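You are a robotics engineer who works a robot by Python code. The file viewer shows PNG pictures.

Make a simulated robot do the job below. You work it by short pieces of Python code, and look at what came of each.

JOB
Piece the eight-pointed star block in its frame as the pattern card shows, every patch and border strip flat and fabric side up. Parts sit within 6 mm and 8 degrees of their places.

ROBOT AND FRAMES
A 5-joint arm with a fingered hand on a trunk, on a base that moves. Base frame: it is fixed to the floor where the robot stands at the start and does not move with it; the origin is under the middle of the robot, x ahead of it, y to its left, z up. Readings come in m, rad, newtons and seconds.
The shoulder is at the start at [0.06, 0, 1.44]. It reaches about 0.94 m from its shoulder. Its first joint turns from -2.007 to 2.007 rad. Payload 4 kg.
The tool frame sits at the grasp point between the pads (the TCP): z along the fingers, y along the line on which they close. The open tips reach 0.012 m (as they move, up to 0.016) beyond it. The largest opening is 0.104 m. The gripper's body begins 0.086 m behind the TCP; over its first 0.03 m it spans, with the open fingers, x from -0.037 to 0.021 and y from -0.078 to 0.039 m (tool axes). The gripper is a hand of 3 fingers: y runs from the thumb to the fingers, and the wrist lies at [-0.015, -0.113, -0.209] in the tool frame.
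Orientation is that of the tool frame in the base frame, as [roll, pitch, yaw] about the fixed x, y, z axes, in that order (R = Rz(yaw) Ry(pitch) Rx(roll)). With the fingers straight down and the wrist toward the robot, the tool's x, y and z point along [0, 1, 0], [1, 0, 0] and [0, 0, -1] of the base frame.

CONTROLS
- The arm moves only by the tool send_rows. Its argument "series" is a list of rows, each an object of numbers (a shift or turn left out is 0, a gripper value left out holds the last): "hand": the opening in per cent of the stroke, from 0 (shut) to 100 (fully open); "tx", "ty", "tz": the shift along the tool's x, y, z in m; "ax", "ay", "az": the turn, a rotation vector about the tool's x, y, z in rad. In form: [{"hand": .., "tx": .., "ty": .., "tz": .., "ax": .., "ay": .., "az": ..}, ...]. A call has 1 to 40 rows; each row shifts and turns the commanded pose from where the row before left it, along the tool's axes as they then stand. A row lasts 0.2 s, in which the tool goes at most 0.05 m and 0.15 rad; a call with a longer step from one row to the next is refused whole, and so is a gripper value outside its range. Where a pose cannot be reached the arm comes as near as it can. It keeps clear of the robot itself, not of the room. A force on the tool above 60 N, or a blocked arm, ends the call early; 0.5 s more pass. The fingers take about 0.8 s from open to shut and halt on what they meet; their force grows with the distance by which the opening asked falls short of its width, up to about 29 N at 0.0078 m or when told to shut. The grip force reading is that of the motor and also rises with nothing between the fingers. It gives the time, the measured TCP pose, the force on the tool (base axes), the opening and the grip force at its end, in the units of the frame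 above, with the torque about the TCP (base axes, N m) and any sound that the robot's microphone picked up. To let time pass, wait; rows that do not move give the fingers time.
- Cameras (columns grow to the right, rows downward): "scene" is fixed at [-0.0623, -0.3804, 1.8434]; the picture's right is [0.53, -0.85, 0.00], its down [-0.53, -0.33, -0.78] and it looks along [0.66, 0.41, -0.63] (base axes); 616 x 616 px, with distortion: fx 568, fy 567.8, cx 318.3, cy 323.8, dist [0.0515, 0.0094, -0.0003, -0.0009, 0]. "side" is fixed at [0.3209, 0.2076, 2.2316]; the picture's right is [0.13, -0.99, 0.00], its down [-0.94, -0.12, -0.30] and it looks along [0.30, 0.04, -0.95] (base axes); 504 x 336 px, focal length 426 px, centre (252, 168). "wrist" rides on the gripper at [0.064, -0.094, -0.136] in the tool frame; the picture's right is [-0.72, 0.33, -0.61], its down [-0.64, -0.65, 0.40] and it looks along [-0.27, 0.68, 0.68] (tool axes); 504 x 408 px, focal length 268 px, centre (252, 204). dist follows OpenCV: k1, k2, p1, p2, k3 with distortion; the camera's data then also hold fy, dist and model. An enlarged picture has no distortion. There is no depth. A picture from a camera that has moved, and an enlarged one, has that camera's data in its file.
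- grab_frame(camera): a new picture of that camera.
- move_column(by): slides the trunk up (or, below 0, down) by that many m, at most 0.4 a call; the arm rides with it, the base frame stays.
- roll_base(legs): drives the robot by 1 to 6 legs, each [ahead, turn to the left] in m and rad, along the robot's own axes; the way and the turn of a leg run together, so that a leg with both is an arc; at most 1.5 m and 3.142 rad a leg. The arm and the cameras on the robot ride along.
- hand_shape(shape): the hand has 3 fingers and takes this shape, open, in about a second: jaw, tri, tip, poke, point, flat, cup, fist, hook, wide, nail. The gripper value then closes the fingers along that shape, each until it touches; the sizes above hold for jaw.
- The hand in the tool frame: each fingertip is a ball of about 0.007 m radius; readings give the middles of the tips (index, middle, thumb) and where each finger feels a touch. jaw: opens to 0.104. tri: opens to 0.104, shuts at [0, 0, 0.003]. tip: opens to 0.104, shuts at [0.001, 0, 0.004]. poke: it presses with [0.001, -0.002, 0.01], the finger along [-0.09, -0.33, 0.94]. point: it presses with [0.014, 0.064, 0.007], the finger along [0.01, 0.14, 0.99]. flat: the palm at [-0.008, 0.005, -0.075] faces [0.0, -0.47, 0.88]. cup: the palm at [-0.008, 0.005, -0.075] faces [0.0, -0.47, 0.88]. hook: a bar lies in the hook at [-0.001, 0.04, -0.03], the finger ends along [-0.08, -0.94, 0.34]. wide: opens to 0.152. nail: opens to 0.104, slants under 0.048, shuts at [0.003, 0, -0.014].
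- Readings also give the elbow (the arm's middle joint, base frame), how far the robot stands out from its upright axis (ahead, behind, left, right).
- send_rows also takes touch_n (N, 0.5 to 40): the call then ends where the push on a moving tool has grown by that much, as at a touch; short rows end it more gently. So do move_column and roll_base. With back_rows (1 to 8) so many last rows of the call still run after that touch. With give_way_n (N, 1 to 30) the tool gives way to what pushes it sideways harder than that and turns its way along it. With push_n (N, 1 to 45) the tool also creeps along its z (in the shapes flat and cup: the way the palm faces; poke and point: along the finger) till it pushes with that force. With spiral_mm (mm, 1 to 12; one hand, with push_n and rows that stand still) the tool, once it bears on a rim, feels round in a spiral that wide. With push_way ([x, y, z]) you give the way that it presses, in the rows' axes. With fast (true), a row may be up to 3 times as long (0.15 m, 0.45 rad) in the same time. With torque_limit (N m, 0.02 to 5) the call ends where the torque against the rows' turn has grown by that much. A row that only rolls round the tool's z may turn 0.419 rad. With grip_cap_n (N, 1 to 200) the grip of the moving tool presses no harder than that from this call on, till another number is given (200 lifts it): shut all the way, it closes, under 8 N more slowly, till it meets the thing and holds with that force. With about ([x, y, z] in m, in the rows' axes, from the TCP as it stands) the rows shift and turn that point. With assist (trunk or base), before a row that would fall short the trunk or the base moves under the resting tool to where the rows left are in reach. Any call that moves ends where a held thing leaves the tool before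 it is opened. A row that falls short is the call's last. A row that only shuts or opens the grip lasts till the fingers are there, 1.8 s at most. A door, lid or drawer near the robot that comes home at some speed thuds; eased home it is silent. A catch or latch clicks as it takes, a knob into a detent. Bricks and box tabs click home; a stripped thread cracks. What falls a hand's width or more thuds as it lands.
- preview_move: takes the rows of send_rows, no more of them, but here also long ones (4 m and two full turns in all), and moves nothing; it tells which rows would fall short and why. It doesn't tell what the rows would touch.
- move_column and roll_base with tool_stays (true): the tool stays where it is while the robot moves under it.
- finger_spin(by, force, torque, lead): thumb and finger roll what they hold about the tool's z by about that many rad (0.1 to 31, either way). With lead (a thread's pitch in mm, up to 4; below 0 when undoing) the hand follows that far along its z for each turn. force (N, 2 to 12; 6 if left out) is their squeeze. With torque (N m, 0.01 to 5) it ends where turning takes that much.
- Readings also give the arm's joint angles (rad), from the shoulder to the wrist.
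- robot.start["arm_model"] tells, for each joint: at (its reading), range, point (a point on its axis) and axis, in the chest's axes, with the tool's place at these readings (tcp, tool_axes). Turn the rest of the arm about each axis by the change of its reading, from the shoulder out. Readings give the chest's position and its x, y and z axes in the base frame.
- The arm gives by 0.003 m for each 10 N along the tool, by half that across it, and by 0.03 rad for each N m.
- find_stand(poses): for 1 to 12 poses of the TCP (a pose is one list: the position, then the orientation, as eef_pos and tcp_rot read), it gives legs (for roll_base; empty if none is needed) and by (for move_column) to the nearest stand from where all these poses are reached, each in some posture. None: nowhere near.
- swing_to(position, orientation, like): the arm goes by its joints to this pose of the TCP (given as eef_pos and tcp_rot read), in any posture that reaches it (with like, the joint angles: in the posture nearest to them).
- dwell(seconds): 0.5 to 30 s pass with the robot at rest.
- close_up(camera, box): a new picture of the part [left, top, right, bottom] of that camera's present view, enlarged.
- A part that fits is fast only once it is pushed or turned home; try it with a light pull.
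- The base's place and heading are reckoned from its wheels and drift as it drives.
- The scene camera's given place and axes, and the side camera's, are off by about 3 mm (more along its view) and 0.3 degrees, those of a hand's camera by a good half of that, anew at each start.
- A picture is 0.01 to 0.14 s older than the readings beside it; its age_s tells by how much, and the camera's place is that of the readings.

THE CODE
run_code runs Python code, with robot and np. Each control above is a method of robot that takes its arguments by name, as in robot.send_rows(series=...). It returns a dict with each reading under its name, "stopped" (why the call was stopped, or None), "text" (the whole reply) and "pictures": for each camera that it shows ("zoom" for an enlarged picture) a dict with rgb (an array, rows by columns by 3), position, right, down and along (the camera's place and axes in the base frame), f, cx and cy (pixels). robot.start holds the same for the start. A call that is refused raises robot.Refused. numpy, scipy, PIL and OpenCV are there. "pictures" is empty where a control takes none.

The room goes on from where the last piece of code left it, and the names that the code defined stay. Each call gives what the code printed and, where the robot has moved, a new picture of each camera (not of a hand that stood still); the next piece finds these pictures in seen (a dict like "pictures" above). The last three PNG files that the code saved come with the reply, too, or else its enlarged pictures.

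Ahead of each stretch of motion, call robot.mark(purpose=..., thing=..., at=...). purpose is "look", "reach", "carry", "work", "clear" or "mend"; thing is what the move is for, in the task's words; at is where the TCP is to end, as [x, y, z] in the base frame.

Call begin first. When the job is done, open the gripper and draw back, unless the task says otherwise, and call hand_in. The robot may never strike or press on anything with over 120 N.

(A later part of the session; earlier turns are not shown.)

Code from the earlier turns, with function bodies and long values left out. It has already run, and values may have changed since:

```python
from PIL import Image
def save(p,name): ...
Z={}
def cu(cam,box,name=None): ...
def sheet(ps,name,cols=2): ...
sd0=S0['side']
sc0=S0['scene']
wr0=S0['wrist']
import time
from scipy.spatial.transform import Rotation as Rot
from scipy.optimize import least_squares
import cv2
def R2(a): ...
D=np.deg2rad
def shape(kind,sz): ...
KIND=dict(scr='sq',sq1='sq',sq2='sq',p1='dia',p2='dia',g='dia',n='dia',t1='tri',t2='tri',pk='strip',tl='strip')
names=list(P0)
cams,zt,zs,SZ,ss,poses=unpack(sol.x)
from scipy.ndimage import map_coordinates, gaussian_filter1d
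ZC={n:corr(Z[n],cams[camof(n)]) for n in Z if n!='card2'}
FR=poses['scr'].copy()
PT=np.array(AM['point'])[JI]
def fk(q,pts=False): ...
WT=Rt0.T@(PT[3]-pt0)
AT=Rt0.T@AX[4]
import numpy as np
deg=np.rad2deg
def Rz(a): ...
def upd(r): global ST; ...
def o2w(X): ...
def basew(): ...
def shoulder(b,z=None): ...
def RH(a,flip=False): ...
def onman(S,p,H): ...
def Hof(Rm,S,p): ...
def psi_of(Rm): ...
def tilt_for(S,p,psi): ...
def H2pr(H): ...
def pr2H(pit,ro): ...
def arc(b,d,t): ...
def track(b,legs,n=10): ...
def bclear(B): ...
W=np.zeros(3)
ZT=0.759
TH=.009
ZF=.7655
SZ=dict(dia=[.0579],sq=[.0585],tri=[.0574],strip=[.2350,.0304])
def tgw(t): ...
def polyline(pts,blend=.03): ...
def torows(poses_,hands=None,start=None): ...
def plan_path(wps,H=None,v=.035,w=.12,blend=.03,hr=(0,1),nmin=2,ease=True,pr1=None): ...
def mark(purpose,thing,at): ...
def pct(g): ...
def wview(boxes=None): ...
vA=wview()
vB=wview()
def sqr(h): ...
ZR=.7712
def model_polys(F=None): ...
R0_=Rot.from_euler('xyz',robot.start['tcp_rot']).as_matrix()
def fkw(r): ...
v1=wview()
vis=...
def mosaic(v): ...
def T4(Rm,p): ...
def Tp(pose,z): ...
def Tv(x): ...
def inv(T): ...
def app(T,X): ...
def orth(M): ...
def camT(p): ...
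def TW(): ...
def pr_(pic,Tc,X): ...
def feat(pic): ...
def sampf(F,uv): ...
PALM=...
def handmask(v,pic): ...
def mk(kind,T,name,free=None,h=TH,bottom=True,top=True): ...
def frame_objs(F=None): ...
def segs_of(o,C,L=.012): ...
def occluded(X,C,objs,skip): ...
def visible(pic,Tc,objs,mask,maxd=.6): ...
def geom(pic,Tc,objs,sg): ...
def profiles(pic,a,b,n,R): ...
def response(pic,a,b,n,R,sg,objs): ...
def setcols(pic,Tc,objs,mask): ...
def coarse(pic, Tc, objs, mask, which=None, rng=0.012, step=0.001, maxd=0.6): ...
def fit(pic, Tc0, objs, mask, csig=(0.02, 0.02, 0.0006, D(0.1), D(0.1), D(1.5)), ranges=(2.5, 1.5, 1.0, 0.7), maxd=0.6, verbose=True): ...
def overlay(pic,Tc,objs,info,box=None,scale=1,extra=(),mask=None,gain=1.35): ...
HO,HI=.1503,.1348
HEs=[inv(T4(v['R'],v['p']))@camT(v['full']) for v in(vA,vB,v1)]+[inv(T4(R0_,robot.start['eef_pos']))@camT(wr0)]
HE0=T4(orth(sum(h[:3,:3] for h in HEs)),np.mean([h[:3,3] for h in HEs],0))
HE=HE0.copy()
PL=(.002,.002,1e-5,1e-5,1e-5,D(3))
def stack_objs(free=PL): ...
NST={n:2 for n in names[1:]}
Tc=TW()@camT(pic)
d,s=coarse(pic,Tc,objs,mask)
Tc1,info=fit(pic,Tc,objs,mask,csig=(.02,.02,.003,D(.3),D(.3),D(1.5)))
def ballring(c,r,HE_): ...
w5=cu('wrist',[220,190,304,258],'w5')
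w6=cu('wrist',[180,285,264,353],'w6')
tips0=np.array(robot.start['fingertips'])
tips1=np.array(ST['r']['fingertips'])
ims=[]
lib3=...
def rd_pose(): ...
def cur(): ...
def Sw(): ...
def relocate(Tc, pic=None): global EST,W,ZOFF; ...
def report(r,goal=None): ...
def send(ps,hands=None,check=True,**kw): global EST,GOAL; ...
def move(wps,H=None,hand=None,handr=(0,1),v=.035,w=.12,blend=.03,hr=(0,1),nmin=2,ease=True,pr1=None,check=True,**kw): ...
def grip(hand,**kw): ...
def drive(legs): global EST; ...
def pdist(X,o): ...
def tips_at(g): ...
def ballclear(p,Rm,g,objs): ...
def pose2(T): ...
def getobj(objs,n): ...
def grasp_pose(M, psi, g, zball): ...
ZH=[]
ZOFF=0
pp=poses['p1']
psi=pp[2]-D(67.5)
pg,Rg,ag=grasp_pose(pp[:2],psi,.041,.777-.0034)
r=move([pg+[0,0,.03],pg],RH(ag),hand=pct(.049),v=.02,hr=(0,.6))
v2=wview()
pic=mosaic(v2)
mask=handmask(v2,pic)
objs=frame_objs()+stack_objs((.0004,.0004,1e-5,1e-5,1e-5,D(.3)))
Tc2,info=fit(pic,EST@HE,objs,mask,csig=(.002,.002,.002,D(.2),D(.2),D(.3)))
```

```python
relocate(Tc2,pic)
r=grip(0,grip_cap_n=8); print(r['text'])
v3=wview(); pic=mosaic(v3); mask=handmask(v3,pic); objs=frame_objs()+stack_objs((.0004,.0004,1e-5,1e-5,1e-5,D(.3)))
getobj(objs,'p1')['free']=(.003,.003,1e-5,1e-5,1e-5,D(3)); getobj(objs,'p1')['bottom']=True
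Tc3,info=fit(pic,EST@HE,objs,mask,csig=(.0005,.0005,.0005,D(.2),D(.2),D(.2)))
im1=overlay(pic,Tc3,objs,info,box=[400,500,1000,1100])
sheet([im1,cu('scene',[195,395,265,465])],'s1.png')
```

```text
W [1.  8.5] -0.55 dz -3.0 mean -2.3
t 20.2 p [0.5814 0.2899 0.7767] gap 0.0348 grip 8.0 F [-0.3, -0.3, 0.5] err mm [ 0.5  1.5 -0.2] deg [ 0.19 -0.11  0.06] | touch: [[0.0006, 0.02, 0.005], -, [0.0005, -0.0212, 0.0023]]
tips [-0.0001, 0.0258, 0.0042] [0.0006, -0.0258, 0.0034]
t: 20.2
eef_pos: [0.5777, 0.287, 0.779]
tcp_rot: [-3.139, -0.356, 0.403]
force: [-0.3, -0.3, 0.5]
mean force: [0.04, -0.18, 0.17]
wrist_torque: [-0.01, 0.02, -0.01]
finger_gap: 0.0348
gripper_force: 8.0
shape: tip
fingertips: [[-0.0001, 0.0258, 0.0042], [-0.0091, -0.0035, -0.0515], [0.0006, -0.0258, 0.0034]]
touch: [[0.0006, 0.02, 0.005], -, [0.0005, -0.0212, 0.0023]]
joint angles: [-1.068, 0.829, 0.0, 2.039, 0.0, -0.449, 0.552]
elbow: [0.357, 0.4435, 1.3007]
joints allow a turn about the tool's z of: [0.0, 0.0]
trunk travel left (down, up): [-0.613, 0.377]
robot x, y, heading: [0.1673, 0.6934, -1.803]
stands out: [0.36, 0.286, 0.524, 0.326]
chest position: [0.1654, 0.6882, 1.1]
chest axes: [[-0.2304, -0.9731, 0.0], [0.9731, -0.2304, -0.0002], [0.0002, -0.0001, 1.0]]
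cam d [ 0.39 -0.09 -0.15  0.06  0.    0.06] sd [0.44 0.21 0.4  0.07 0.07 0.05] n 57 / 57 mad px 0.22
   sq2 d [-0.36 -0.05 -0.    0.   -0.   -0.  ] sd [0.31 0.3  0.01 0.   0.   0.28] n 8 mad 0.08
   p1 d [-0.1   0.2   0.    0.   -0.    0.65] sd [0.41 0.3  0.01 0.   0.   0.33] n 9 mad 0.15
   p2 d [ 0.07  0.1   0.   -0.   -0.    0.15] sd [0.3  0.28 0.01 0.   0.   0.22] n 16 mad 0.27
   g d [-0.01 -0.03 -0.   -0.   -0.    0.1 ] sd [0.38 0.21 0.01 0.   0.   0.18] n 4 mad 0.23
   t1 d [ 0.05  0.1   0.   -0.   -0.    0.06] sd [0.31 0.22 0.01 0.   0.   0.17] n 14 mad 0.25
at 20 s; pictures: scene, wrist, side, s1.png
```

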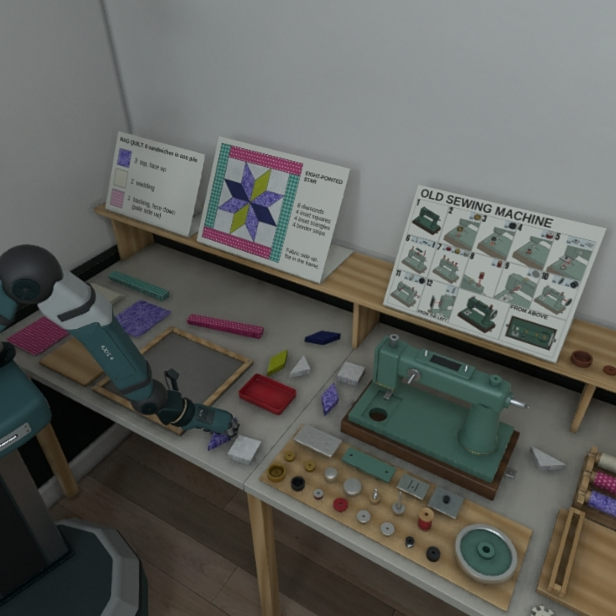

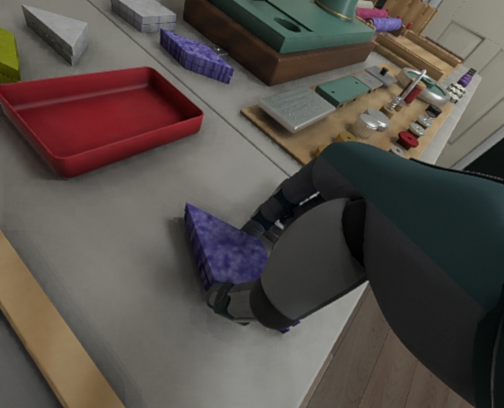

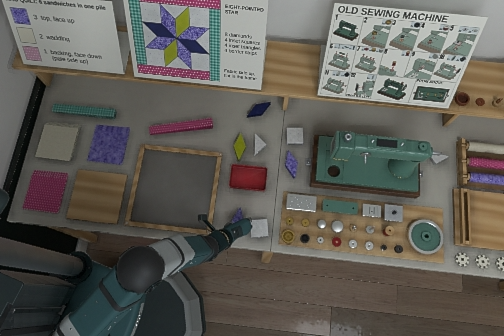

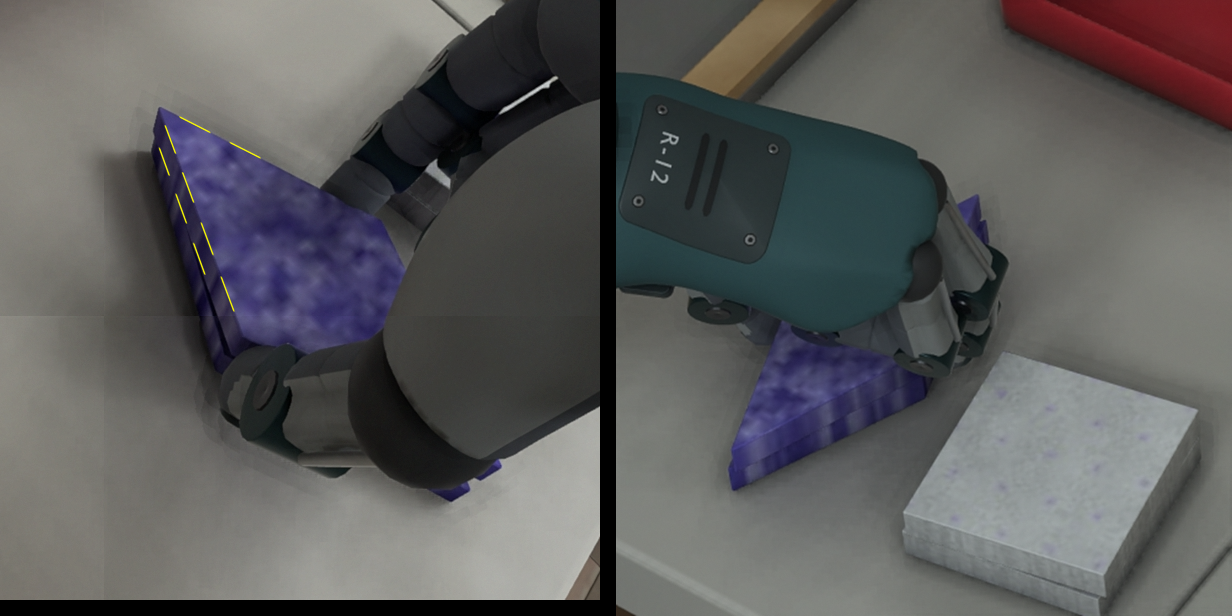

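```python
lib4=r'''
def place_pose(T2,ztop,S=None,tih=None):
    # tool pose that puts the held tile at T2 (x,y,yaw) with least tilt, on the 5-joint manifold
    S=Sw() if S is None else S; Ti=inv(TIH if tih is None else tih)
    def tool(t):
        return T4(Rot.from_rotvec([t[0],t[1],0]).as_matrix()@Rz(T2[2]),[T2[0],T2[1],ztop])@Ti
    def f(t):
        T=tool(t); w=app(T,WT)-S; n=np.array([-w[1],w[0],0])/np.hypot(w[0],w[1])
        return np.r_[t,300*(n@T[:3,:3]@AT)]
    t=least_squares(f,np.zeros(2)).x; T=tool(t)
    return T[:3,3],T[:3,:3],deg(t)
def near_yaw(T2,kind,yaw):
    per={'dia':np.pi,'strip':np.pi,'sq':np.pi/2,'tri':2*np.pi}[kind]
    return np.r_[T2[:2],T2[2]+per*np.round((yaw-T2[2])/per)]
PLACED={}
def placed_objs(free=(.0003,.0003,1e-5,1e-5,1e-5,D(.3))): return [mk(k,Tp(p,ZF+TH),n,free) for n,(k,p) in PLACED.items()]
def world_objs(sf=(.0005,.0005,1e-5,1e-5,1e-5,D(.4))): return frame_objs()+placed_objs()+stack_objs(sf)
def boxat(pic,Tc,X,hw=330,hh=330):
    u=pr_(pic,Tc,X); x=np.clip(u[0],hw,1512-hw); y=np.clip(u[1],hh,1224-hh); return [x-hw,y-hh,x+hw,y+hh]
'''
exec(lib4)
def tips_at(g): return np.array([[0,g/2+.007,.0038],[.0002,-g/2-.0082,.003]])
relocate(Tc3,pic); TIH=inv(EST)@getobj(objs,'p1')['T']; HELD='dia'; print(TIH)
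NST['p1']=1
T2=near_yaw(tgw('k4'),'dia',D(23)); pq,Rq,tl=place_pose(T2,ZF+TH); print(pq,tl)
mark('carry','purple diamond',pq)
p0,_=cur()
r=move([p0+[0,0,.04],pq+[0,0,.045],pq+[0,0,.018]],Hof(Rq,Sw(),pq),v=.03,blend=.025); print(r['touch'],r['fingertips'])
v4=wview(); pic=mosaic(v4); mask=handmask(v4,pic)
objs=world_objs(); NST['p1']=0; objs=world_objs()+[mk('dia',EST@TIH,'held',(.002,.002,.0005,D(2),D(2),D(2)))]; NST['p1']=1
Tc4,info=fit(pic,EST@HE,objs,mask,csig=(.003,.003,.002,D(.2),D(.2),D(.4)))
Image.fromarray(overlay(pic,Tc4,objs,info,box=[0,0,1100,1224],scale=.85)).save('s1.png')
print(inv(Tc4@inv(HE))@objs[-1]['T'])
```

```text
W [0.3 8. ] -0.56 dz -2.1 mean -2.2
[[ 0.8705  0.35    0.3461  0.0012]
 [ 0.3734 -0.9277 -0.0011 -0.0026]
 [ 0.3206  0.1302 -0.9382  0.0001]
 [ 0.      0.      0.      1.    ]]
[0.623  0.5077 0.7741] [ 0.5011 -0.1724]
t 23.2 p [0.6235 0.5087 0.7937] gap 0.0350 grip 8.1 F [0.1, 0.4, -0.2] err mm [0.5 1.  1.6] deg [ 0.18 -0.09 -0.2 ] | touch: [[-0.0001, 0.0193, 0.0039], -, [-0.0003, -0.0212, 0.0034]]
[[-0.0001, 0.0193, 0.0039], None, [-0.0003, -0.0212, 0.0034]] [[-0.0001, 0.0258, 0.0042], [-0.0091, -0.0024, -0.0588], [0.0006, -0.0269, 0.0031]]
cam d [-0.12  0.05 -1.97 -0.11 -0.36  0.04] sd [0.26 0.43 0.21 0.03 0.05 0.06] n 133 / 135 mad px 0.27
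   sq2 d [-0.21 -0.05 -0.   -0.   -0.    0.05] sd [0.37 0.38 0.01 0.   0.   0.38] n 7 mad 0.07
   p2 d [-0.05  0.08  0.   -0.   -0.    0.11] sd [0.41 0.39 0.01 0.   0.   0.33] n 16 mad 0.47
   g d [-0.6   0.27 -0.   -0.   -0.   -0.26] sd [0.3  0.19 0.01 0.   0.   0.23] n 16 mad 0.32
   n d [0.11 0.01 0.   0.   0.   0.15] sd [0.38 0.33 0.01 0.   0.   0.29] n 12 mad 0.10
   t1 d [-0.1   0.22 -0.   -0.   -0.    0.1 ] sd [0.29 0.24 0.01 0.   0.   0.29] n 14 mad 0.35
   pk d [-1.19 -0.07 -0.    0.   -0.    0.06] sd [0.24 0.28 0.01 0.   0.   0.11] n 23 mad 0.18
   held d [-0.09  0.55 -0.    1.11  0.   -0.11] sd [0.83 0.41 0.49 1.09 1.73 0.72] n 9 mad 0.18
[[ 0.8704  0.3599  0.3359  0.0016]
 [ 0.376  -0.9265  0.0183 -0.0038]
 [ 0.3178  0.1104 -0.9417 -0.0013]
 [ 0.      0.      0.      1.    ]]
at 23 s; pictures: scene, wrist, side, s1.png
```

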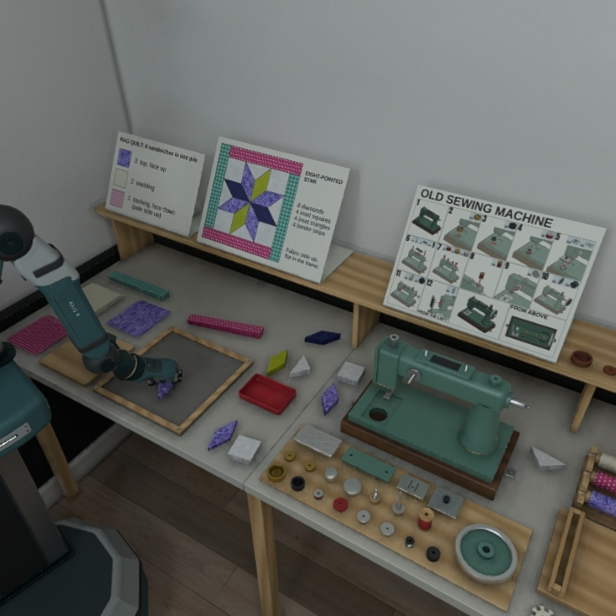

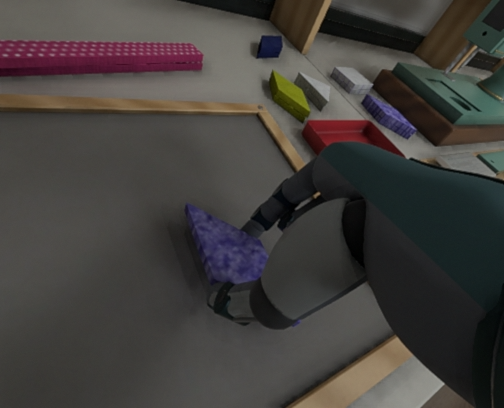

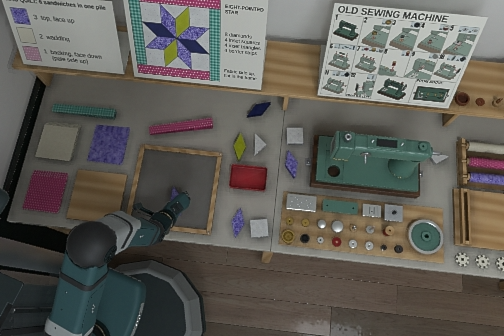

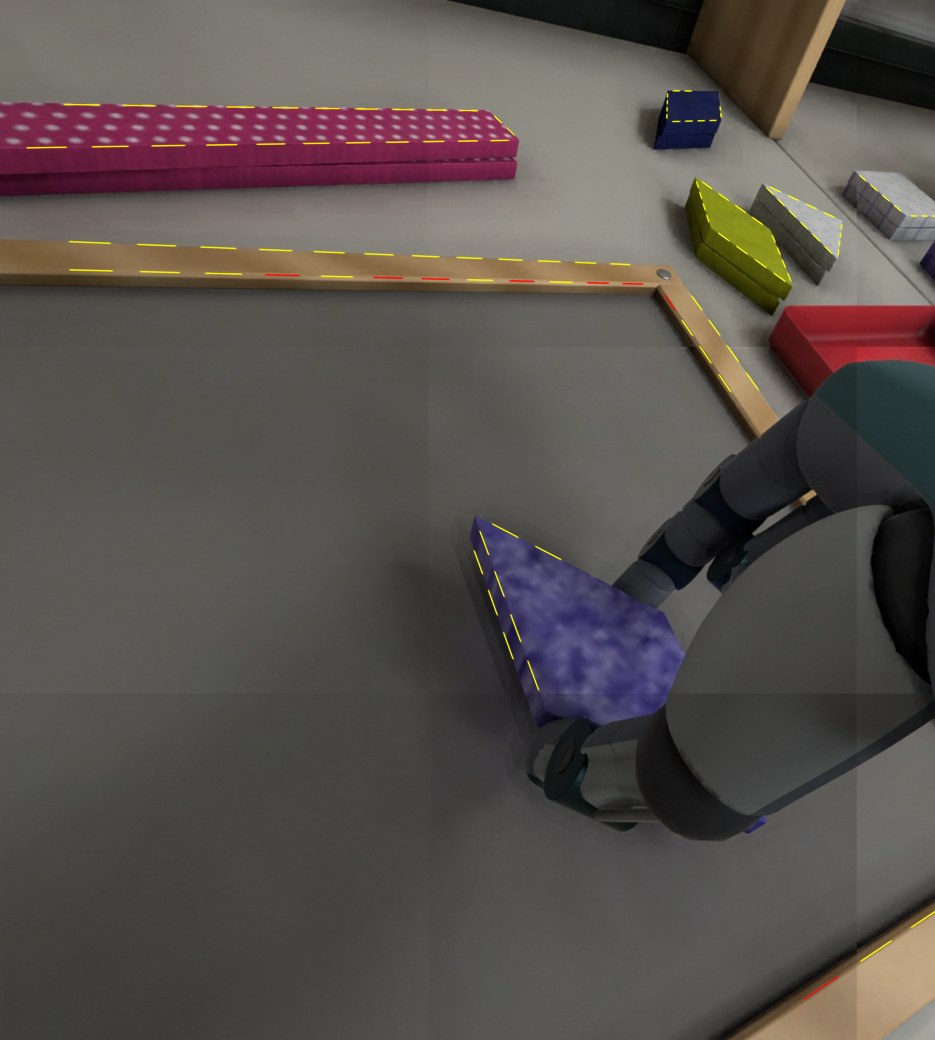

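```python
vis2=r'''
def rimP(k): return np.array([[HO,HO],[HI,HO],[HI,-HO],[HO,-HO]])@R2(k*np.pi/2).T
def frame_objs(F=None,free=None):
    F=FR if F is None else F
    return [dict(P=rimP(k),k=k,T=Tp(F,ZR),name='frame',free=free,h=ZR-ZF,kind='rim',bottom=True,top=True) for k in range(4)]
def segs_of(o,C,L=.009):
    P=o['P']; n=len(P); out=[]; Cl=app(inv(o['T']),C)
    for i in range(n):
        a,b=P[i],P[(i+1)%n]; d=b-a; ln=np.linalg.norm(d); d=d/ln; nr=np.array([d[1],-d[0]]); m0=.0025
        rim=o['kind']=='rim'
        if rim:
            if i in(0,2): continue
            m0=.02
        facing=(Cl[:2]-a)@nr
        k=max(1,int(round((ln-2*m0)/(L*(2 if ln>.1 else 1))))); ts=np.linspace(m0,ln-m0,k+1)
        for t0,t1 in zip(ts[:-1],ts[1:]):
            A,B=a+d*t0,a+d*t1; fr=(i,t0/ln,t1/ln)
            if rim:
                if facing<0:
                    steep=Cl[2]>-facing; off=np.r_[0,0,-CH] if steep else np.r_[-nr*CH,0]
                    out.append((np.r_[A,0]+off,np.r_[B,0]+off,np.r_[nr,0],'far',fr+((0,1,0) if steep else (1,0,0))))
                elif facing>.03 and i==1: out.append((np.r_[A,-o['h']],np.r_[B,-o['h']],np.array([0,0,-1.]),'bot',fr+(0,0,1)))
                continue
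            if o['top']: out.append((np.r_[A,0],np.r_[B,0],np.r_[nr,0],'near' if facing>0 else 'far',fr+(0,0,0)))
            if o['bottom'] and facing>.2*abs(Cl[2]): out.append((np.r_[A,-o['h']],np.r_[B,-o['h']],np.array([0,0,-1.]),'bot',fr+(0,0,1)))
    return out
def measure(pic,Tc,objs,mask,rg,maxd):
    setcols(pic,Tc,objs,mask); sg=visible(pic,Tc,objs,mask,maxd)
    if not sg: return None
    a,b,n,sc=geom(pic,Tc,objs,sg)
    ppm=pic['f']*.001/np.linalg.norm(np.array([app(objs[s[0]]['T'],s[1]) for s in sg])-Tc[:3,3],axis=1)
    rp=np.maximum(rg*ppm,1.5); ds,g=response(pic,a,b,n,int(rp.max()*1.6+2),sg,objs)
    gw=g*np.exp(-.5*(ds[None]/rp[:,None])**2)*(np.abs(ds[None])<=1.6*rp[:,None])
    pk=np.zeros_like(g,bool); pk[:,1:-1]=(g[:,1:-1]>=g[:,:-2])&(g[:,1:-1]>g[:,2:]); k=np.clip((gw*pk).argmax(1),1,len(ds)-2); I=np.arange(len(sg))
    den=g[I,k-1]-2*g[I,k]+g[I,k+1]; off=ds[k]+.25*np.clip((g[I,k-1]-g[I,k+1])/np.where(den<0,den,-1),-2,2)
    good=(g[I,k]>.018)&pk[I,k]; wt=np.clip(g[I,k]/.08,0,1)*good*np.array([{'near':1,'far':1,'bot':.5}[s[4]] for s in sg])
    return dict(sg=sg,n=n,meas=(a+b)/2+n*off[:,None],good=good,wt=wt,ppm=ppm,s0=np.maximum(.45,.25*rg*ppm),oi=np.array([s[0] for s in sg]),M=np.array([np.r_[(s[1]+s[2])/2,1] for s in sg]),fr=np.array([s[5] for s in sg]))
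def relocal(m,objs):
    PP=np.zeros((len(objs),5,2))
    for j,o in enumerate(objs): P=o['P']; PP[j,:len(P)]=P; PP[j,len(P)]=P[0]
    i=m['fr'][:,0].astype(int); a=PP[m['oi'],i]; b=PP[m['oi'],i+1]; d=b-a; nr=np.c_[d[:,1],-d[:,0]]/np.linalg.norm(d,axis=1)[:,None]
    h=np.array([o['h'] for o in objs])[m['oi']]; f=m['fr']
    return np.c_[a+d*((f[:,1]+f[:,2])/2)[:,None]-nr*CH*f[:,3:4],-CH*f[:,4]-h*f[:,5],np.ones(len(a))]
def resid(pic,Tc,objs,m,M=None):
    Ts=np.array([o['T'] for o in objs])[m['oi']]
    return ((pr_(pic,Tc,np.einsum('nij,nj->ni',Ts,m['M'] if M is None else M)[:,:3])-m['meas'])*m['n']).sum(1)
def rob(e,m): e=e/m['s0']; return m['wt']*np.sign(e)*np.sqrt(2*np.log1p(e*e/2))
def gn(ff,x,it=4):
    for _ in range(it):
        r=ff(x); J=np.stack([(ff(x+1e-3*e)-r)/1e-3 for e in np.eye(len(x))],1); dx=-np.linalg.solve(J.T@J,J.T@r)
        for s in(1,.5,.25,.1):
            r2=ff(x+s*dx)
            if r2@r2<r@r: x=x+s*dx; break
        else: break
    return x,np.linalg.inv(J.T@J)
def cmove(Tc,y): return T4(Rot.from_rotvec(y[3:6]).as_matrix()@Tc[:3,:3],Tc[:3,3]+y[:3])
'''
exec(vis2)
CH=.001
CAMT=dict(scene=camT(ZC['a']),side=camT(ZC['sa']))
# views: (picture, mask, camera group, stack counts)
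N2={n:2 for n in names[1:]}; N1=dict(N2,p1=1)
BV=[(Z[n],None,'scene',N2,2.5) for n in 'abcdefgh']+[(Z[n],None,'side',N2,2.5) for n in('sa','sb','sc','se','sf','sg','sh','si','sj')]
WV={}
for nm,v,Tc_,ns in(('v1',v1,Tc1,N2),('v2',v2,Tc2,N2),('v4',v4,Tc4,N1),('vA',vA,None,N2),('vB',vB,None,N2)):
    p=mosaic(v); m=handmask(v,p); CAMT[nm]=camT(p) if Tc_ is None else Tc_; WV[nm]=v
    if Tc_ is None:
        NST.update(ns); d,s=coarse(p,CAMT[nm],world_objs(),m,maxd=1.0,rng=.006); CAMT[nm][:3,3]-=d; print(nm,d)
    if nm=='v4': cv2.fillPoly(m,[np.array([[520,590],[830,720],[830,900],[600,900]],np.int32)],1)
    BV.append((p,m,nm,ns,1.0))
cg=list(CAMT); 
g0=dict(ZR=(ZR,.001),ZF=(ZF,.001),HO=(HO,.0005),HI=(HI,.0005),CH=(CH,.0005),TH=(.009,.0003),dia=(.0579,.0005),sq=(.0585,.0005),tri=(.0574,.0005),L=(.235,.001),Wd=(.0304,.0005))
pn=['scr']+names[1:]; poses['scr']=FR.copy(); PS0={n:poses[n].copy() for n in pn}; CT0={k:v.copy() for k,v in CAMT.items()}
def build(x):
    global ZR,ZF,HO,HI,CH,TH,SZ,FR
    g={k:v[0]+v[1]*x[i] for i,(k,v) in enumerate(g0.items())}; o=len(g0)
    ZR,ZF,HO,HI,CH,TH=[g[k] for k in('ZR','ZF','HO','HI','CH','TH')]; SZ=dict(dia=[g['dia']],sq=[g['sq']],tri=[g['tri']],strip=[g['L'],g['Wd']])
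    for n in pn: poses[n]=PS0[n]+x[o:o+3]*np.array([.002,.002,D(1.)])*(.01 if n=='scr' else 1); o+=3
    FR=poses['scr']
    for k in cg: CAMT[k]=cmove(CT0[k],x[o:o+6]*np.array([.004]*3+[D(.3)]*3)); o+=6
    ob={}
    for key,ns in(('2',N2),('1',N1)):
        ob[key]=frame_objs()+[mk(KIND[n],Tp(poses[n],ZT+2*TH),n,h=TH,bottom=False) for n in names[1:] if ns[n]==2]
    return ob,g
x=np.zeros(len(g0)+3*len(pn)+6*len(cg)); t0=time.time()
for rg in(1.6,1.0,.6):
    ob,g=build(x); ms=[measure(p,CAMT[k],ob['2' if ns is N2 else '1'],m,rg,md) for p,m,k,ns,md in BV]
    def ff(x):
        ob,g=build(x); out=[x]
        for (p,m,k,ns,md),mm in zip(BV,ms):
            if mm is None: continue
            o=ob['2' if ns is N2 else '1']; out.append(rob(resid(p,CAMT[k],o,mm,relocal(mm,o)),mm))
        return np.concatenate(out)
    x,Cv=gn(ff,x)
ob,g=build(x); print(time.time()-t0,{k:round(float(v)*1000,2) for k,v in g.items()}); print(np.round(np.sqrt(np.diag(Cv))[:len(g0)]*[v[1]*1000 for v in g0.values()],2))
for (p,m,k,ns,md),mm in zip(BV,ms):
    if mm is None: continue
    o=ob['2' if ns is N2 else '1']; e=resid(p,CAMT[k],o,mm,relocal(mm,o)); print(k,mm['good'].sum(),round(np.median(np.abs(e[mm['good']])),2),end='; ')
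print()
for k,v in WV.items():
    M=CAMT[k]@inv(camT(v['full'])); print(k,'dz',round((CAMT[k][2,3]-v['full']['position'][2])*1000,2),'rot',np.round(deg(Rot.from_matrix(M[:3,:3]).as_rotvec()),2),'tilt in cam',np.round(CAMT[k][:3,:3].T@np.r_[deg(Rot.from_matrix(M[:3,:3]).as_rotvec())[:2],0],2))
for n in pn: print(n,poses[n][:2],round(deg(poses[n][2]),2))
```

```text
vA [-0.0005 -0.001   0.    ]
vB [-0.001  0.     0.   ]
11.539628744125366 {'ZR': 772.03, 'ZF': 765.81, 'HO': 150.59, 'HI': 134.72, 'CH': 0.41, 'TH': 9.39, 'dia': 58.2, 'sq': 58.63, 'tri': 58.09, 'L': 234.57, 'Wd': 30.81}
[0.46 0.45 0.14 0.13 0.21 0.22 0.07 0.07 0.09 0.25 0.08]
scene 53 0.17; scene 110 0.13; scene 63 0.14; scene 21 0.06; scene 74 0.23; scene 42 0.28; scene 36 0.13; scene 64 0.12; side 55 0.14; side 68 0.15; side 93 0.15; side 59 0.35; side 32 0.3; side 35 0.38; side 42 0.33; side 23 0.23; side 35 0.19; v1 137 0.15; v2 85 0.16; v4 181 0.2; vA 62 0.15; vB 92 0.16; 
v1 dz -3.5 rot [-0.29 -0.09 -0.49] tilt in cam [ 0.25  0.16 -0.02]
v2 dz -2.63 rot [-0.18 -0.04 -0.56] tilt in cam [ 0.15  0.11 -0.02]
v4 dz -1.06 rot [-0.13 -0.18 -0.5 ] tilt in cam [0.2  0.08 0.03]
vA dz -0.61 rot [ 0.14 -0.05  0.05] tilt in cam [0.14 0.   0.06]
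vB dz 0.58 rot [ 0.02 -0.04  0.25] tilt in cam [ 0.03  0.02 -0.  ]
scr [0.6728 0.5325] 1.07
sq1 [0.5703 0.2166] 11.47
sq2 [0.9266 0.1306] 7.86
p1 [0.5811 0.2914] 0.06
p2 [0.8157 0.1313] 19.54
g [0.8565 0.325 ] 4.32
n [1.0139 0.275 ] -49.21
t1 [0.8741 0.258 ] -84.46
t2 [ 0.9101 -0.3858] 171.19
pk [0.9073 0.5516] -74.08
tl [0.922  0.9252] -87.89
at 23 s; pictures: none, as the robot has not moved
```

```python
TH=.009; ZT=.7598; ZF=.7658; ZR=.7719; CH=.0005
SZ=dict(dia=[.0581],sq=[.0586],tri=[.0578],strip=[.2348,.0307])
HE=HE0@T4(Rot.from_rotvec(D(np.array([.17,.08,0]))).as_matrix(),[0,0,0]); HE[:3,3]=[.0637,-.0935,-.1363]
vis3=r'''
def capsules():
    p,Rm=cur(); pf,Rf,J=fk(ST['q'],True); M=Rm@Rf.T; Jw=[p+M@(j-pf) for j in J]; t=np.array(ST['r']['fingertips']); T=lambda x:p+Rm@np.array(x)
    b=basew(); c=[(Jw[1],Jw[2],.075),(Jw[2],Jw[3],.06),(Jw[3],T([-.012,-.06,-.14]),.05),(T([-.012,-.06,-.14]),T([-.005,.005,-.075]),.036),
       (T([0,.02,-.07]),T([0,t[0][1]+.012,-.03]),.016),(T([0,t[0][1]+.012,-.03]),T(t[0]),.0105),(T([-.012,.02,-.07]),T([-.012,.02,-.035]),.016),
       (T([0,-.04,-.09]),T([0,t[2][1]-.008,-.035]),.02),(T([0,t[2][1]-.008,-.035]),T(t[2]),.011),(T([0,-.09,-.16]),T([.07,-.1,-.145]),.022),
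       (np.r_[b[:2],.3],np.r_[b[:2],Jw[1][2]-.1],.17),(np.r_[b[:2]-.17*np.array([np.cos(b[2]),np.sin(b[2])]),.3],np.r_[b[:2]-.17*np.array([np.cos(b[2]),np.sin(b[2])]),1.5],.13)]
    return c
def capmask(pic,Tc):
    m=np.zeros(pic['rgb'].shape[:2],'uint8')
    for a,b,r in capsules():
        for t in np.linspace(0,1,30):
            X=a+(b-a)*t; z=(X-Tc[:3,3])@Tc[:3,2]
            if z<.1: continue
            u=pr_(pic,Tc,X)
            if np.abs(u).max()<8e3: cv2.circle(m,(int(u[0]),int(u[1])),int(pic['f']*r/z),1,-1)
    return m
def handmask(v,pic):
    m=np.zeros(pic['rgb'].shape[:2],'uint8'); cv2.fillPoly(m,[PALM.astype(np.int32)],1); t=v['tips']
    for tip,base,rad,sh in((t[0],(322,178),.0092,0),(t[2],(285,312),.0098,.002)):
        tip=tip+[0,0,sh]; Y=app(inv(HE),tip); uv=pr_(pic,HE,tip); rp=pic['f']*rad/np.linalg.norm(Y)*1.05
        cv2.circle(m,tuple(int(x) for x in uv),int(rp),1,-1)
        up=tip+np.array([0,np.sign(tip[1])*.005,-.018]); uv2=pr_(pic,HE,up)
        cv2.line(m,tuple(int(x) for x in uv),tuple(int(x) for x in uv2),1,int(2*rp))
        cv2.line(m,tuple(int(x) for x in uv2),(base[0]*3,base[1]*3),1,int(2.4*rp))
    return m
PALM=np.array([[255,292],[260,275],[268,252],[277,230],[276,212],[300,165],[318,148],[335,136],[365,136],[410,152],[504,172],[504,408],[470,408],[440,392],[395,345],[365,292],[305,324],[280,339],[255,332]])*3
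def fixview(cam,X,zoom=6):
    base=sc0 if cam=='scene' else sd0; Tc=CAMT[cam]; u=pr_(base,Tc,np.asarray(X,float)); w,h=(616,616) if cam=='scene' else (504,336)
    if cam=='scene':
        c=np.array([base['cx'],base['cy']]); n=(u-c)/568; r2=n@n; u=c+n*568*(1+.0515*r2+.0094*r2*r2)
    hw,hh=w/zoom/2,h/zoom/2; x=np.clip(u[0],hw,w-hw); y=np.clip(u[1],hh,h-hh)
    p=robot.close_up(camera=cam,box=[int(round(x-hw)),int(round(y-hh)),int(round(x-hw))+int(round(2*hw)),int(round(y-hh))+int(round(2*hh))])['pictures']['zoom']
    return dict(pic=p,Tc=Tc.copy(),mask=capmask(p,Tc),csig=None,maxd=3,name=cam)
def wristview(csig=(.002,.002,.001,D(.1),D(.1),D(.3)),maxd=.55):
    v=wview(); pic=mosaic(v); Tc=EST@HE
    return dict(pic=pic,Tc=Tc,mask=handmask(v,pic),csig=np.array(csig),maxd=maxd,name='wrist',v=v)
def fitm(views,objs,ranges=(2.5,1.5,.9,.6),show=None):
    T0=[o['T'].copy() for o in objs]; C0=[v['Tc'].copy() for v in views]; grp=[]
    for o in objs:
        if o['free'] is not None and o['name'] not in grp: grp.append(o['name'])
    first={g:[i for i,o in enumerate(objs) if o['name']==g][0] for g in grp}; fv=[i for i,v in enumerate(views) if v['csig'] is not None]
    sig=np.concatenate([views[i]['csig'] for i in fv]+[objs[first[g]]['free'] for g in grp]).astype(float); act=np.where(sig>2e-5)[0]; x=np.zeros(len(act)); o0=6*len(fv)
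    def setx(x):
        y=np.zeros(len(sig)); y[act]=x*sig[act]
        for k,i in enumerate(fv): views[i]['Tc']=cmove(C0[i],y[6*k:6*k+6])
        for k,g in enumerate(grp):
            z=y[o0+6*k:o0+6+6*k]; j=first[g]; c=T0[j][:3,3]; A=objs[j].get('axes',np.eye(3)); Rm=Rot.from_rotvec(A@z[3:]).as_matrix(); M=T4(Rm,c-Rm@c+A@z[:3])
            if objs[j].get('ride') and fv: M=views[fv[0]]['Tc']@inv(C0[fv[0]])@M
            for i,o in enumerate(objs):
                if o['name']==g: o['T']=M@T0[i]
        return y
    for rg in ranges:
        setx(x)
        for v in views: v['m']=measure(v['pic'],v['Tc'],objs,v['mask'],rg,v['maxd'])
        def ff(x):
            setx(x); return np.concatenate([x]+[rob(resid(v['pic'],v['Tc'],objs,v['m']),v['m']) for v in views if v['m'] is not None])
        x,Cv=gn(ff,x,3)
    y=setx(x); sd=np.zeros(len(sig)); sd[act]=np.sqrt(np.diag(Cv))*sig[act]; u=np.array([1000]*3+[57.3]*3)
    for v in views:
        if v['m'] is not None: v['m']['e']=resid(v['pic'],v['Tc'],objs,v['m'])
    for k,i in enumerate(fv):
        m=views[i]['m']; print('cam d',np.round(y[6*k:6*k+6]*u,2),'sd',np.round(sd[6*k:6*k+6]*u,2),'n',m['good'].sum(),'mad %.2f'%np.median(np.abs(m['e'][m['good']])))
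    for k,g in enumerate(grp):
        cnt=[0 if v['m'] is None else int((np.array([objs[j]['name']==g for j in v['m']['oi']])&v['m']['good']&(np.abs(v['m']['e'])<1.2)).sum()) for v in views]
        d=y[o0+6*k:o0+6+6*k]*u; objs[first[g]]['cnt']=sum(cnt); objs[first[g]]['sd']=sd[o0+6*k:o0+6+6*k]
        if sum(cnt) and (show is None or g in show or np.abs(d).max()>.7): print('  ',g,'d',np.round(d,2),'sd',np.round(sd[o0+6*k:o0+6+6*k]*u,2),'n',cnt)
def ov(v,objs,X=None,hw=260,scale=1,extra=(),mask=False):
    box=None
    if X is not None and v['name']=='wrist': box=boxat(v['pic'],v['Tc'],X,hw,hw)
    return overlay(v['pic'],v['Tc'],objs,v.get('m'),box,scale,extra,v['mask'] if mask else None)
def hcat(ims,name):
    h=max(i.shape[0] for i in ims); Image.fromarray(np.hstack([np.pad(i,((0,h-i.shape[0]),(0,4),(0,0))) for i in ims])).save(name)
def held_obj(sig=(.001,.001,.0007,D(1.5),D(.7),D(1.))):
    o=mk(HELD,EST@TIH,'held',sig); y=EST[:3,1]; psi=np.arctan2(y[1],y[0]); o['axes']=Rz(psi); o['ride']=True; return o
def stack_objs(free):
    return [mk(KIND[n],Tp(poses[n],ZT+TH*NST[n]),n,free if (NST[n]==2 or n in KNOWN) else (.002,.002,1e-5,1e-5,1e-5,D(4)),bottom=NST[n]==1) for n in names[1:] if NST[n]>0]
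def tilt_of(T): return np.round(deg(np.array([T[0,2],T[1,2]])),2)
'''
exec(vis3); KNOWN=set()
# redo the in-hand pose with the refined calibration
EST=CAMT['v2']@inv(HE); TIH=inv(EST)@Tp(poses['p1']+[0,0,D(.6)],ZT+2*TH); print(TIH[:3,3])
EST=CAMT['v4']@inv(HE)
objs=world_objs()+[held_obj()]; c=(EST@TIH)[:3,3]
vs=[wristview(),fixview('scene',c),fixview('side',c)]
fitm(vs,objs,show=['held','p1'])
hcat([ov(vs[0],objs,c,mask=True),ov(vs[1],objs,mask=True),ov(vs[2],objs,mask=True)],'s1.png')
Th=objs[-1]['T']; print(pose2(Th),Th[2,3],tilt_of(Th),T2)
```

```text
[ 0.0019 -0.0007 -0.0008]
cam d [ 0.11  0.44 -0.16 -0.05  0.01 -0.03] sd [0.22 0.3  0.16 0.03 0.04 0.05] n 146 mad 0.17
   held d [-0.03 -0.34 -0.06  0.09  0.65 -0.26] sd [0.18 0.13 0.25 0.27 0.43 0.13] n [17, 13, 4]
[0.6223 0.5118 0.4043] 0.7936530141028721 [ 0.04 -1.2 ] [0.622  0.5103 0.4114]
at 23 s; pictures: s1.png
```

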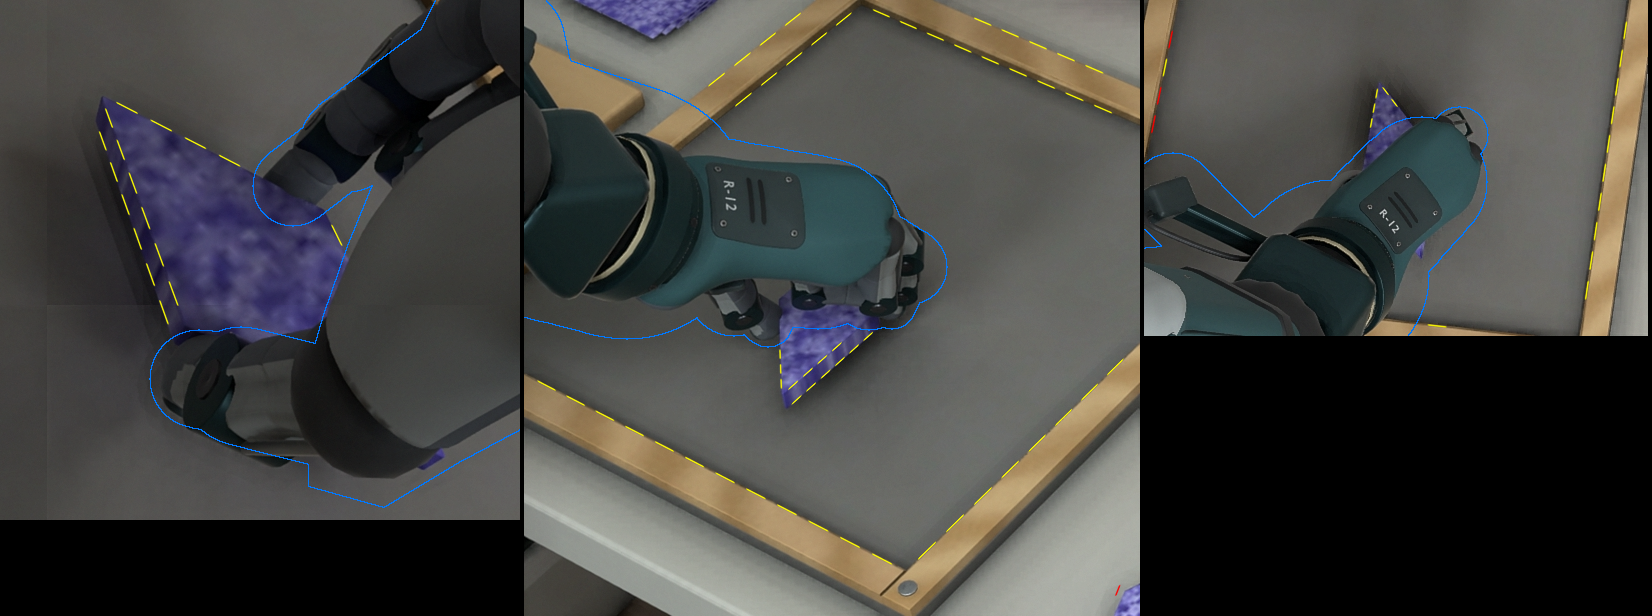

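```python
relocate(vs[0]['Tc'],vs[0]['pic']); TIH=inv(EST)@objs[-1]['T']; poses['p1']=pose2(getobj(objs,'p1')['T'])
def ball_low(p,Rm): 
    t=np.array(ST['r']['fingertips'])[[0,2]]; return (p+t@Rm.T)[:,2]-.007
pq,Rq,tl=place_pose(T2,ZF+TH); print(pq,tl,'ball bottoms vs floor',(ball_low(pq,Rq)-ZF)*1000)
def lower_poses(pq,Rq,zs):
    p0,R0=cur(); ps=[]; rv=Rot.from_matrix(Rq@R0.T).as_rotvec(); n=len(zs)
    for i,z in enumerate(zs):
        f=min(1,(i+1)/2); ps.append((np.r_[p0[:2]+f*(pq[:2]-p0[:2]),z],Rot.from_rotvec(f*rv).as_matrix()@R0))
    return ps
z0=cur()[0][2]; zt_=pq[2]+max(0,-(ball_low(pq,Rq)-ZF).min())
zs=list(np.linspace(z0,zt_+.003,5)[1:])+list(np.arange(zt_+.002,zt_-.0031,-.001))
r=send(lower_poses(pq,Rq,zs),touch_n=1.5); print(r['text'])
objs=world_objs()+[held_obj()]; c=(EST@TIH)[:3,3]
vs=[wristview(),fixview('scene',c),fixview('side',c)]
fitm(vs,objs,show=['held'])
Th=objs[-1]['T']; print(pose2(Th),(Th[2,3]-TH-ZF)*1000,tilt_of(Th),T2)
E=vs[0]['Tc']@inv(HE); print('ball bottoms',(ball_low(E[:3,3],E[:3,:3])-ZF)*1000)
```

```text
W [-0.2  9. ] -0.52 dz -2.2 mean -2.2
[0.6217 0.509  0.7734] [ 0.5992 -0.2071] ball bottoms vs floor [-3.2046 -2.2177]
t 25.2 p [0.6224 0.5084 0.7788] gap 0.0349 grip 7.9 F [0.0, 0.0, 0.5] err mm [ 0.7 -0.6  5.1] deg [0.   0.02 0.03] STOP stopped in row 7: the force on the tool changed by as much as was asked; the commanded pose now lies on the row's line, as far along as the tool got | touch: [[-0.0001, 0.021, 0.0042], -, [0.0004, -0.0209, 0.0044]]
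t: 25.2
eef_pos: [0.6181, 0.505, 0.781]
tcp_rot: [3.136, -0.36, 0.81]
force: [0.0, 0.0, 0.5]
wrist_torque: [0.06, 0.01, 0.01]
finger_gap: 0.0349
gripper_force: 7.9
shape: tip
fingertips: [[-0.0001, 0.0258, 0.0042], [-0.0091, -0.0024, -0.0588], [0.0012, -0.0262, 0.0027]]
touch: [[-0.0001, 0.021, 0.0042], -, [0.0004, -0.0209, 0.0044]]
joint angles: [-1.477, 0.766, 0.0, 2.257, 0.0, -0.614, 0.557]
elbow: [0.4001, 0.5458, 1.3196]
joints allow a turn about the tool's z of: [0.0, 0.0]
trunk travel left (down, up): [-0.613, 0.377]
robot x, y, heading: [0.1673, 0.6934, -1.803]
stands out: [0.286, 0.286, 0.525, 0.326]
chest position: [0.1654, 0.6882, 1.0999]
chest axes: [[-0.2304, -0.9731, 0.0], [0.9731, -0.2304, -0.0002], [0.0002, 0.0, 1.0]]
stopped in row 7: the force on the tool changed by as much as was asked; the commanded pose now lies on the row's line, as far along as the tool got
cam d [-0.24 -0.02 -0.74  0.01  0.04 -0.02] sd [0.2  0.29 0.15 0.02 0.04 0.05] n 148 mad 0.19
   held d [ 0.15  0.29  0.11  0.22  0.31 -0.5 ] sd [0.17 0.13 0.24 0.26 0.41 0.13] n [17, 14, 5]
[0.6227 0.5098 0.4027] 4.669968071404296 [-0.09 -0.98] [0.622  0.5103 0.4114]
ball bottoms [1.3268 2.95  ]
at 25 s; pictures: scene, wrist, side, 160_zoom.png, 161_zoom.png, 162_zoom.png
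```

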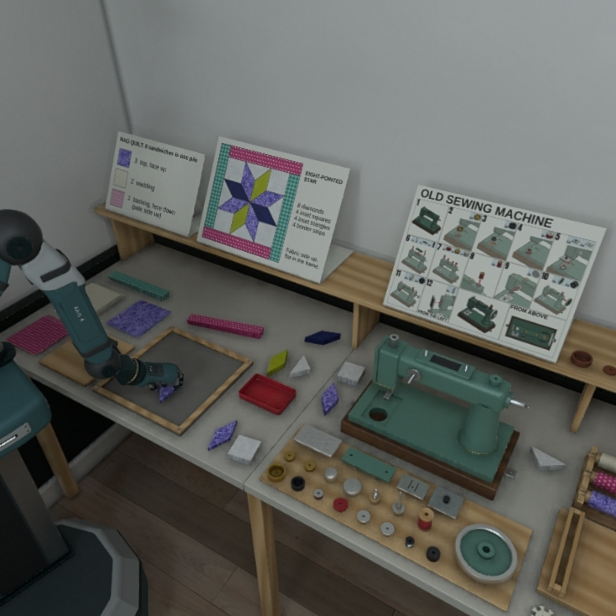

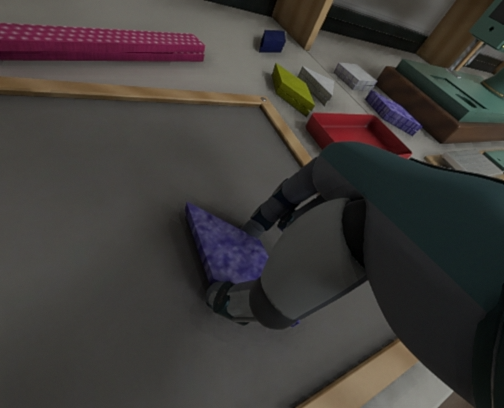

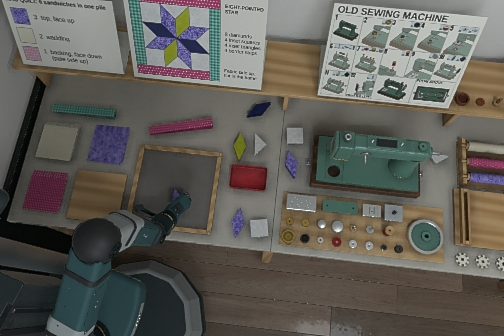

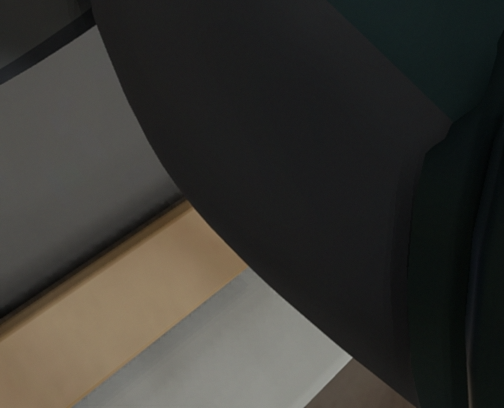

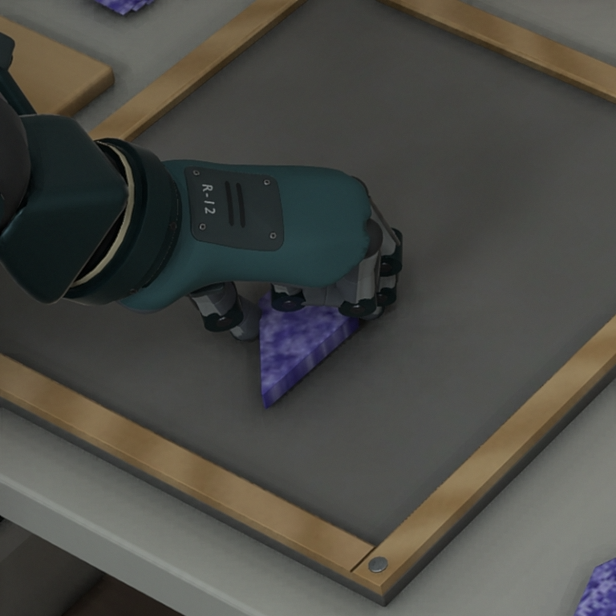

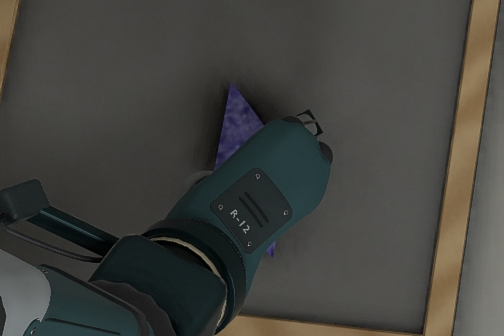

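```python
relocate(vs[0]['Tc'],vs[0]['pic']); TIH=inv(EST)@objs[-1]['T']
p0,R0=cur(); Th=objs[-1]['T']; d=np.r_[T2[:2]-Th[:2,3],0]+np.array([-.4,.917,0])*.0002
p1_=p0+d; R1=onman(Sw(),p1_,Hof(R0,Sw(),p0))[0]
r=send([(p1_,R1),(p1_,R1)])
def look_held(hw=260,show=('held',),sig=None,name='s1.png',ranges=(2.5,1.5,.9,.6)):
    global objs,vs
    objs=world_objs()+[held_obj() if sig is None else held_obj(sig)]; c=(EST@TIH)[:3,3]
    vs=[wristview(),fixview('scene',c),fixview('side',c)]
    fitm(vs,objs,show=show,ranges=ranges); Th=objs[-1]['T']
    print('held',np.round(pose2(Th)*[1000,1000,57.3],2),'bottom over floor %.1f'%((Th[2,3]-TH-ZF)*1000),'tilt',tilt_of(Th))
    hcat([ov(vs[0],objs,c,hw,scale=400/(2*hw)),ov(vs[1],objs,scale=.65),ov(vs[2],objs)],name); return Th
Th=look_held(); print(T2*[1000,1000,57.3])
mark('clear','purple diamond',p1_)
r=grip(pct(.049))
Th=look_held(sig=(.002,.002,.005,D(1.5),D(1.5),D(2)))
```

```text
W [0.2 8.6] -0.51 dz -2.3 mean -2.2
t 25.8 p [0.6221 0.5099 0.7793] gap 0.0349 grip 8.1 F [-0.8, 0.4, 0.0] err mm [0.8 0.8 1.3] deg [ 0.06 -0.12 -0.02] | touch: [[0.0004, 0.0198, 0.0035], -, [0.0003, -0.0215, 0.0037]]
cam d [-1.01  0.37  0.55 -0.01 -0.01 -0.03] sd [0.21 0.29 0.16 0.03 0.04 0.05] n 147 mad 0.18
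   held d [ 0.04  0.03 -0.05  0.04  0.15 -0.01] sd [0.17 0.13 0.24 0.27 0.43 0.13] n [17, 13, 5]
held [621.05 510.96  23.09] bottom over floor 5.4 tilt [-0.04 -1.12]
[621.9892 510.3463  23.5719]
t 27.0 p [0.6223 0.5098 0.779 ] gap 0.0491 grip 0.0 F [0.6, 0.4, 0.9] err mm [0.9 0.6 0.8] deg [ 0.05 -0.1  -0.02]
tips [0.0002, 0.0323, 0.0052] [0.0005, -0.0331, 0.0031]
cam d [-0.65  0.29  0.26 -0.02 -0.   -0.04] sd [0.21 0.31 0.15 0.03 0.04 0.05] n 148 mad 0.18
   held d [-0.17  0.05 -4.11 -0.56 -0.6   0.19] sd [0.16 0.12 0.26 0.27 0.43 0.13] n [18, 15, 5]
held [621.24 511.01  23.28] bottom over floor 1.0 tilt [-0.15 -0.17]
at 27 s; pictures: scene, wrist, side, s1.png
```

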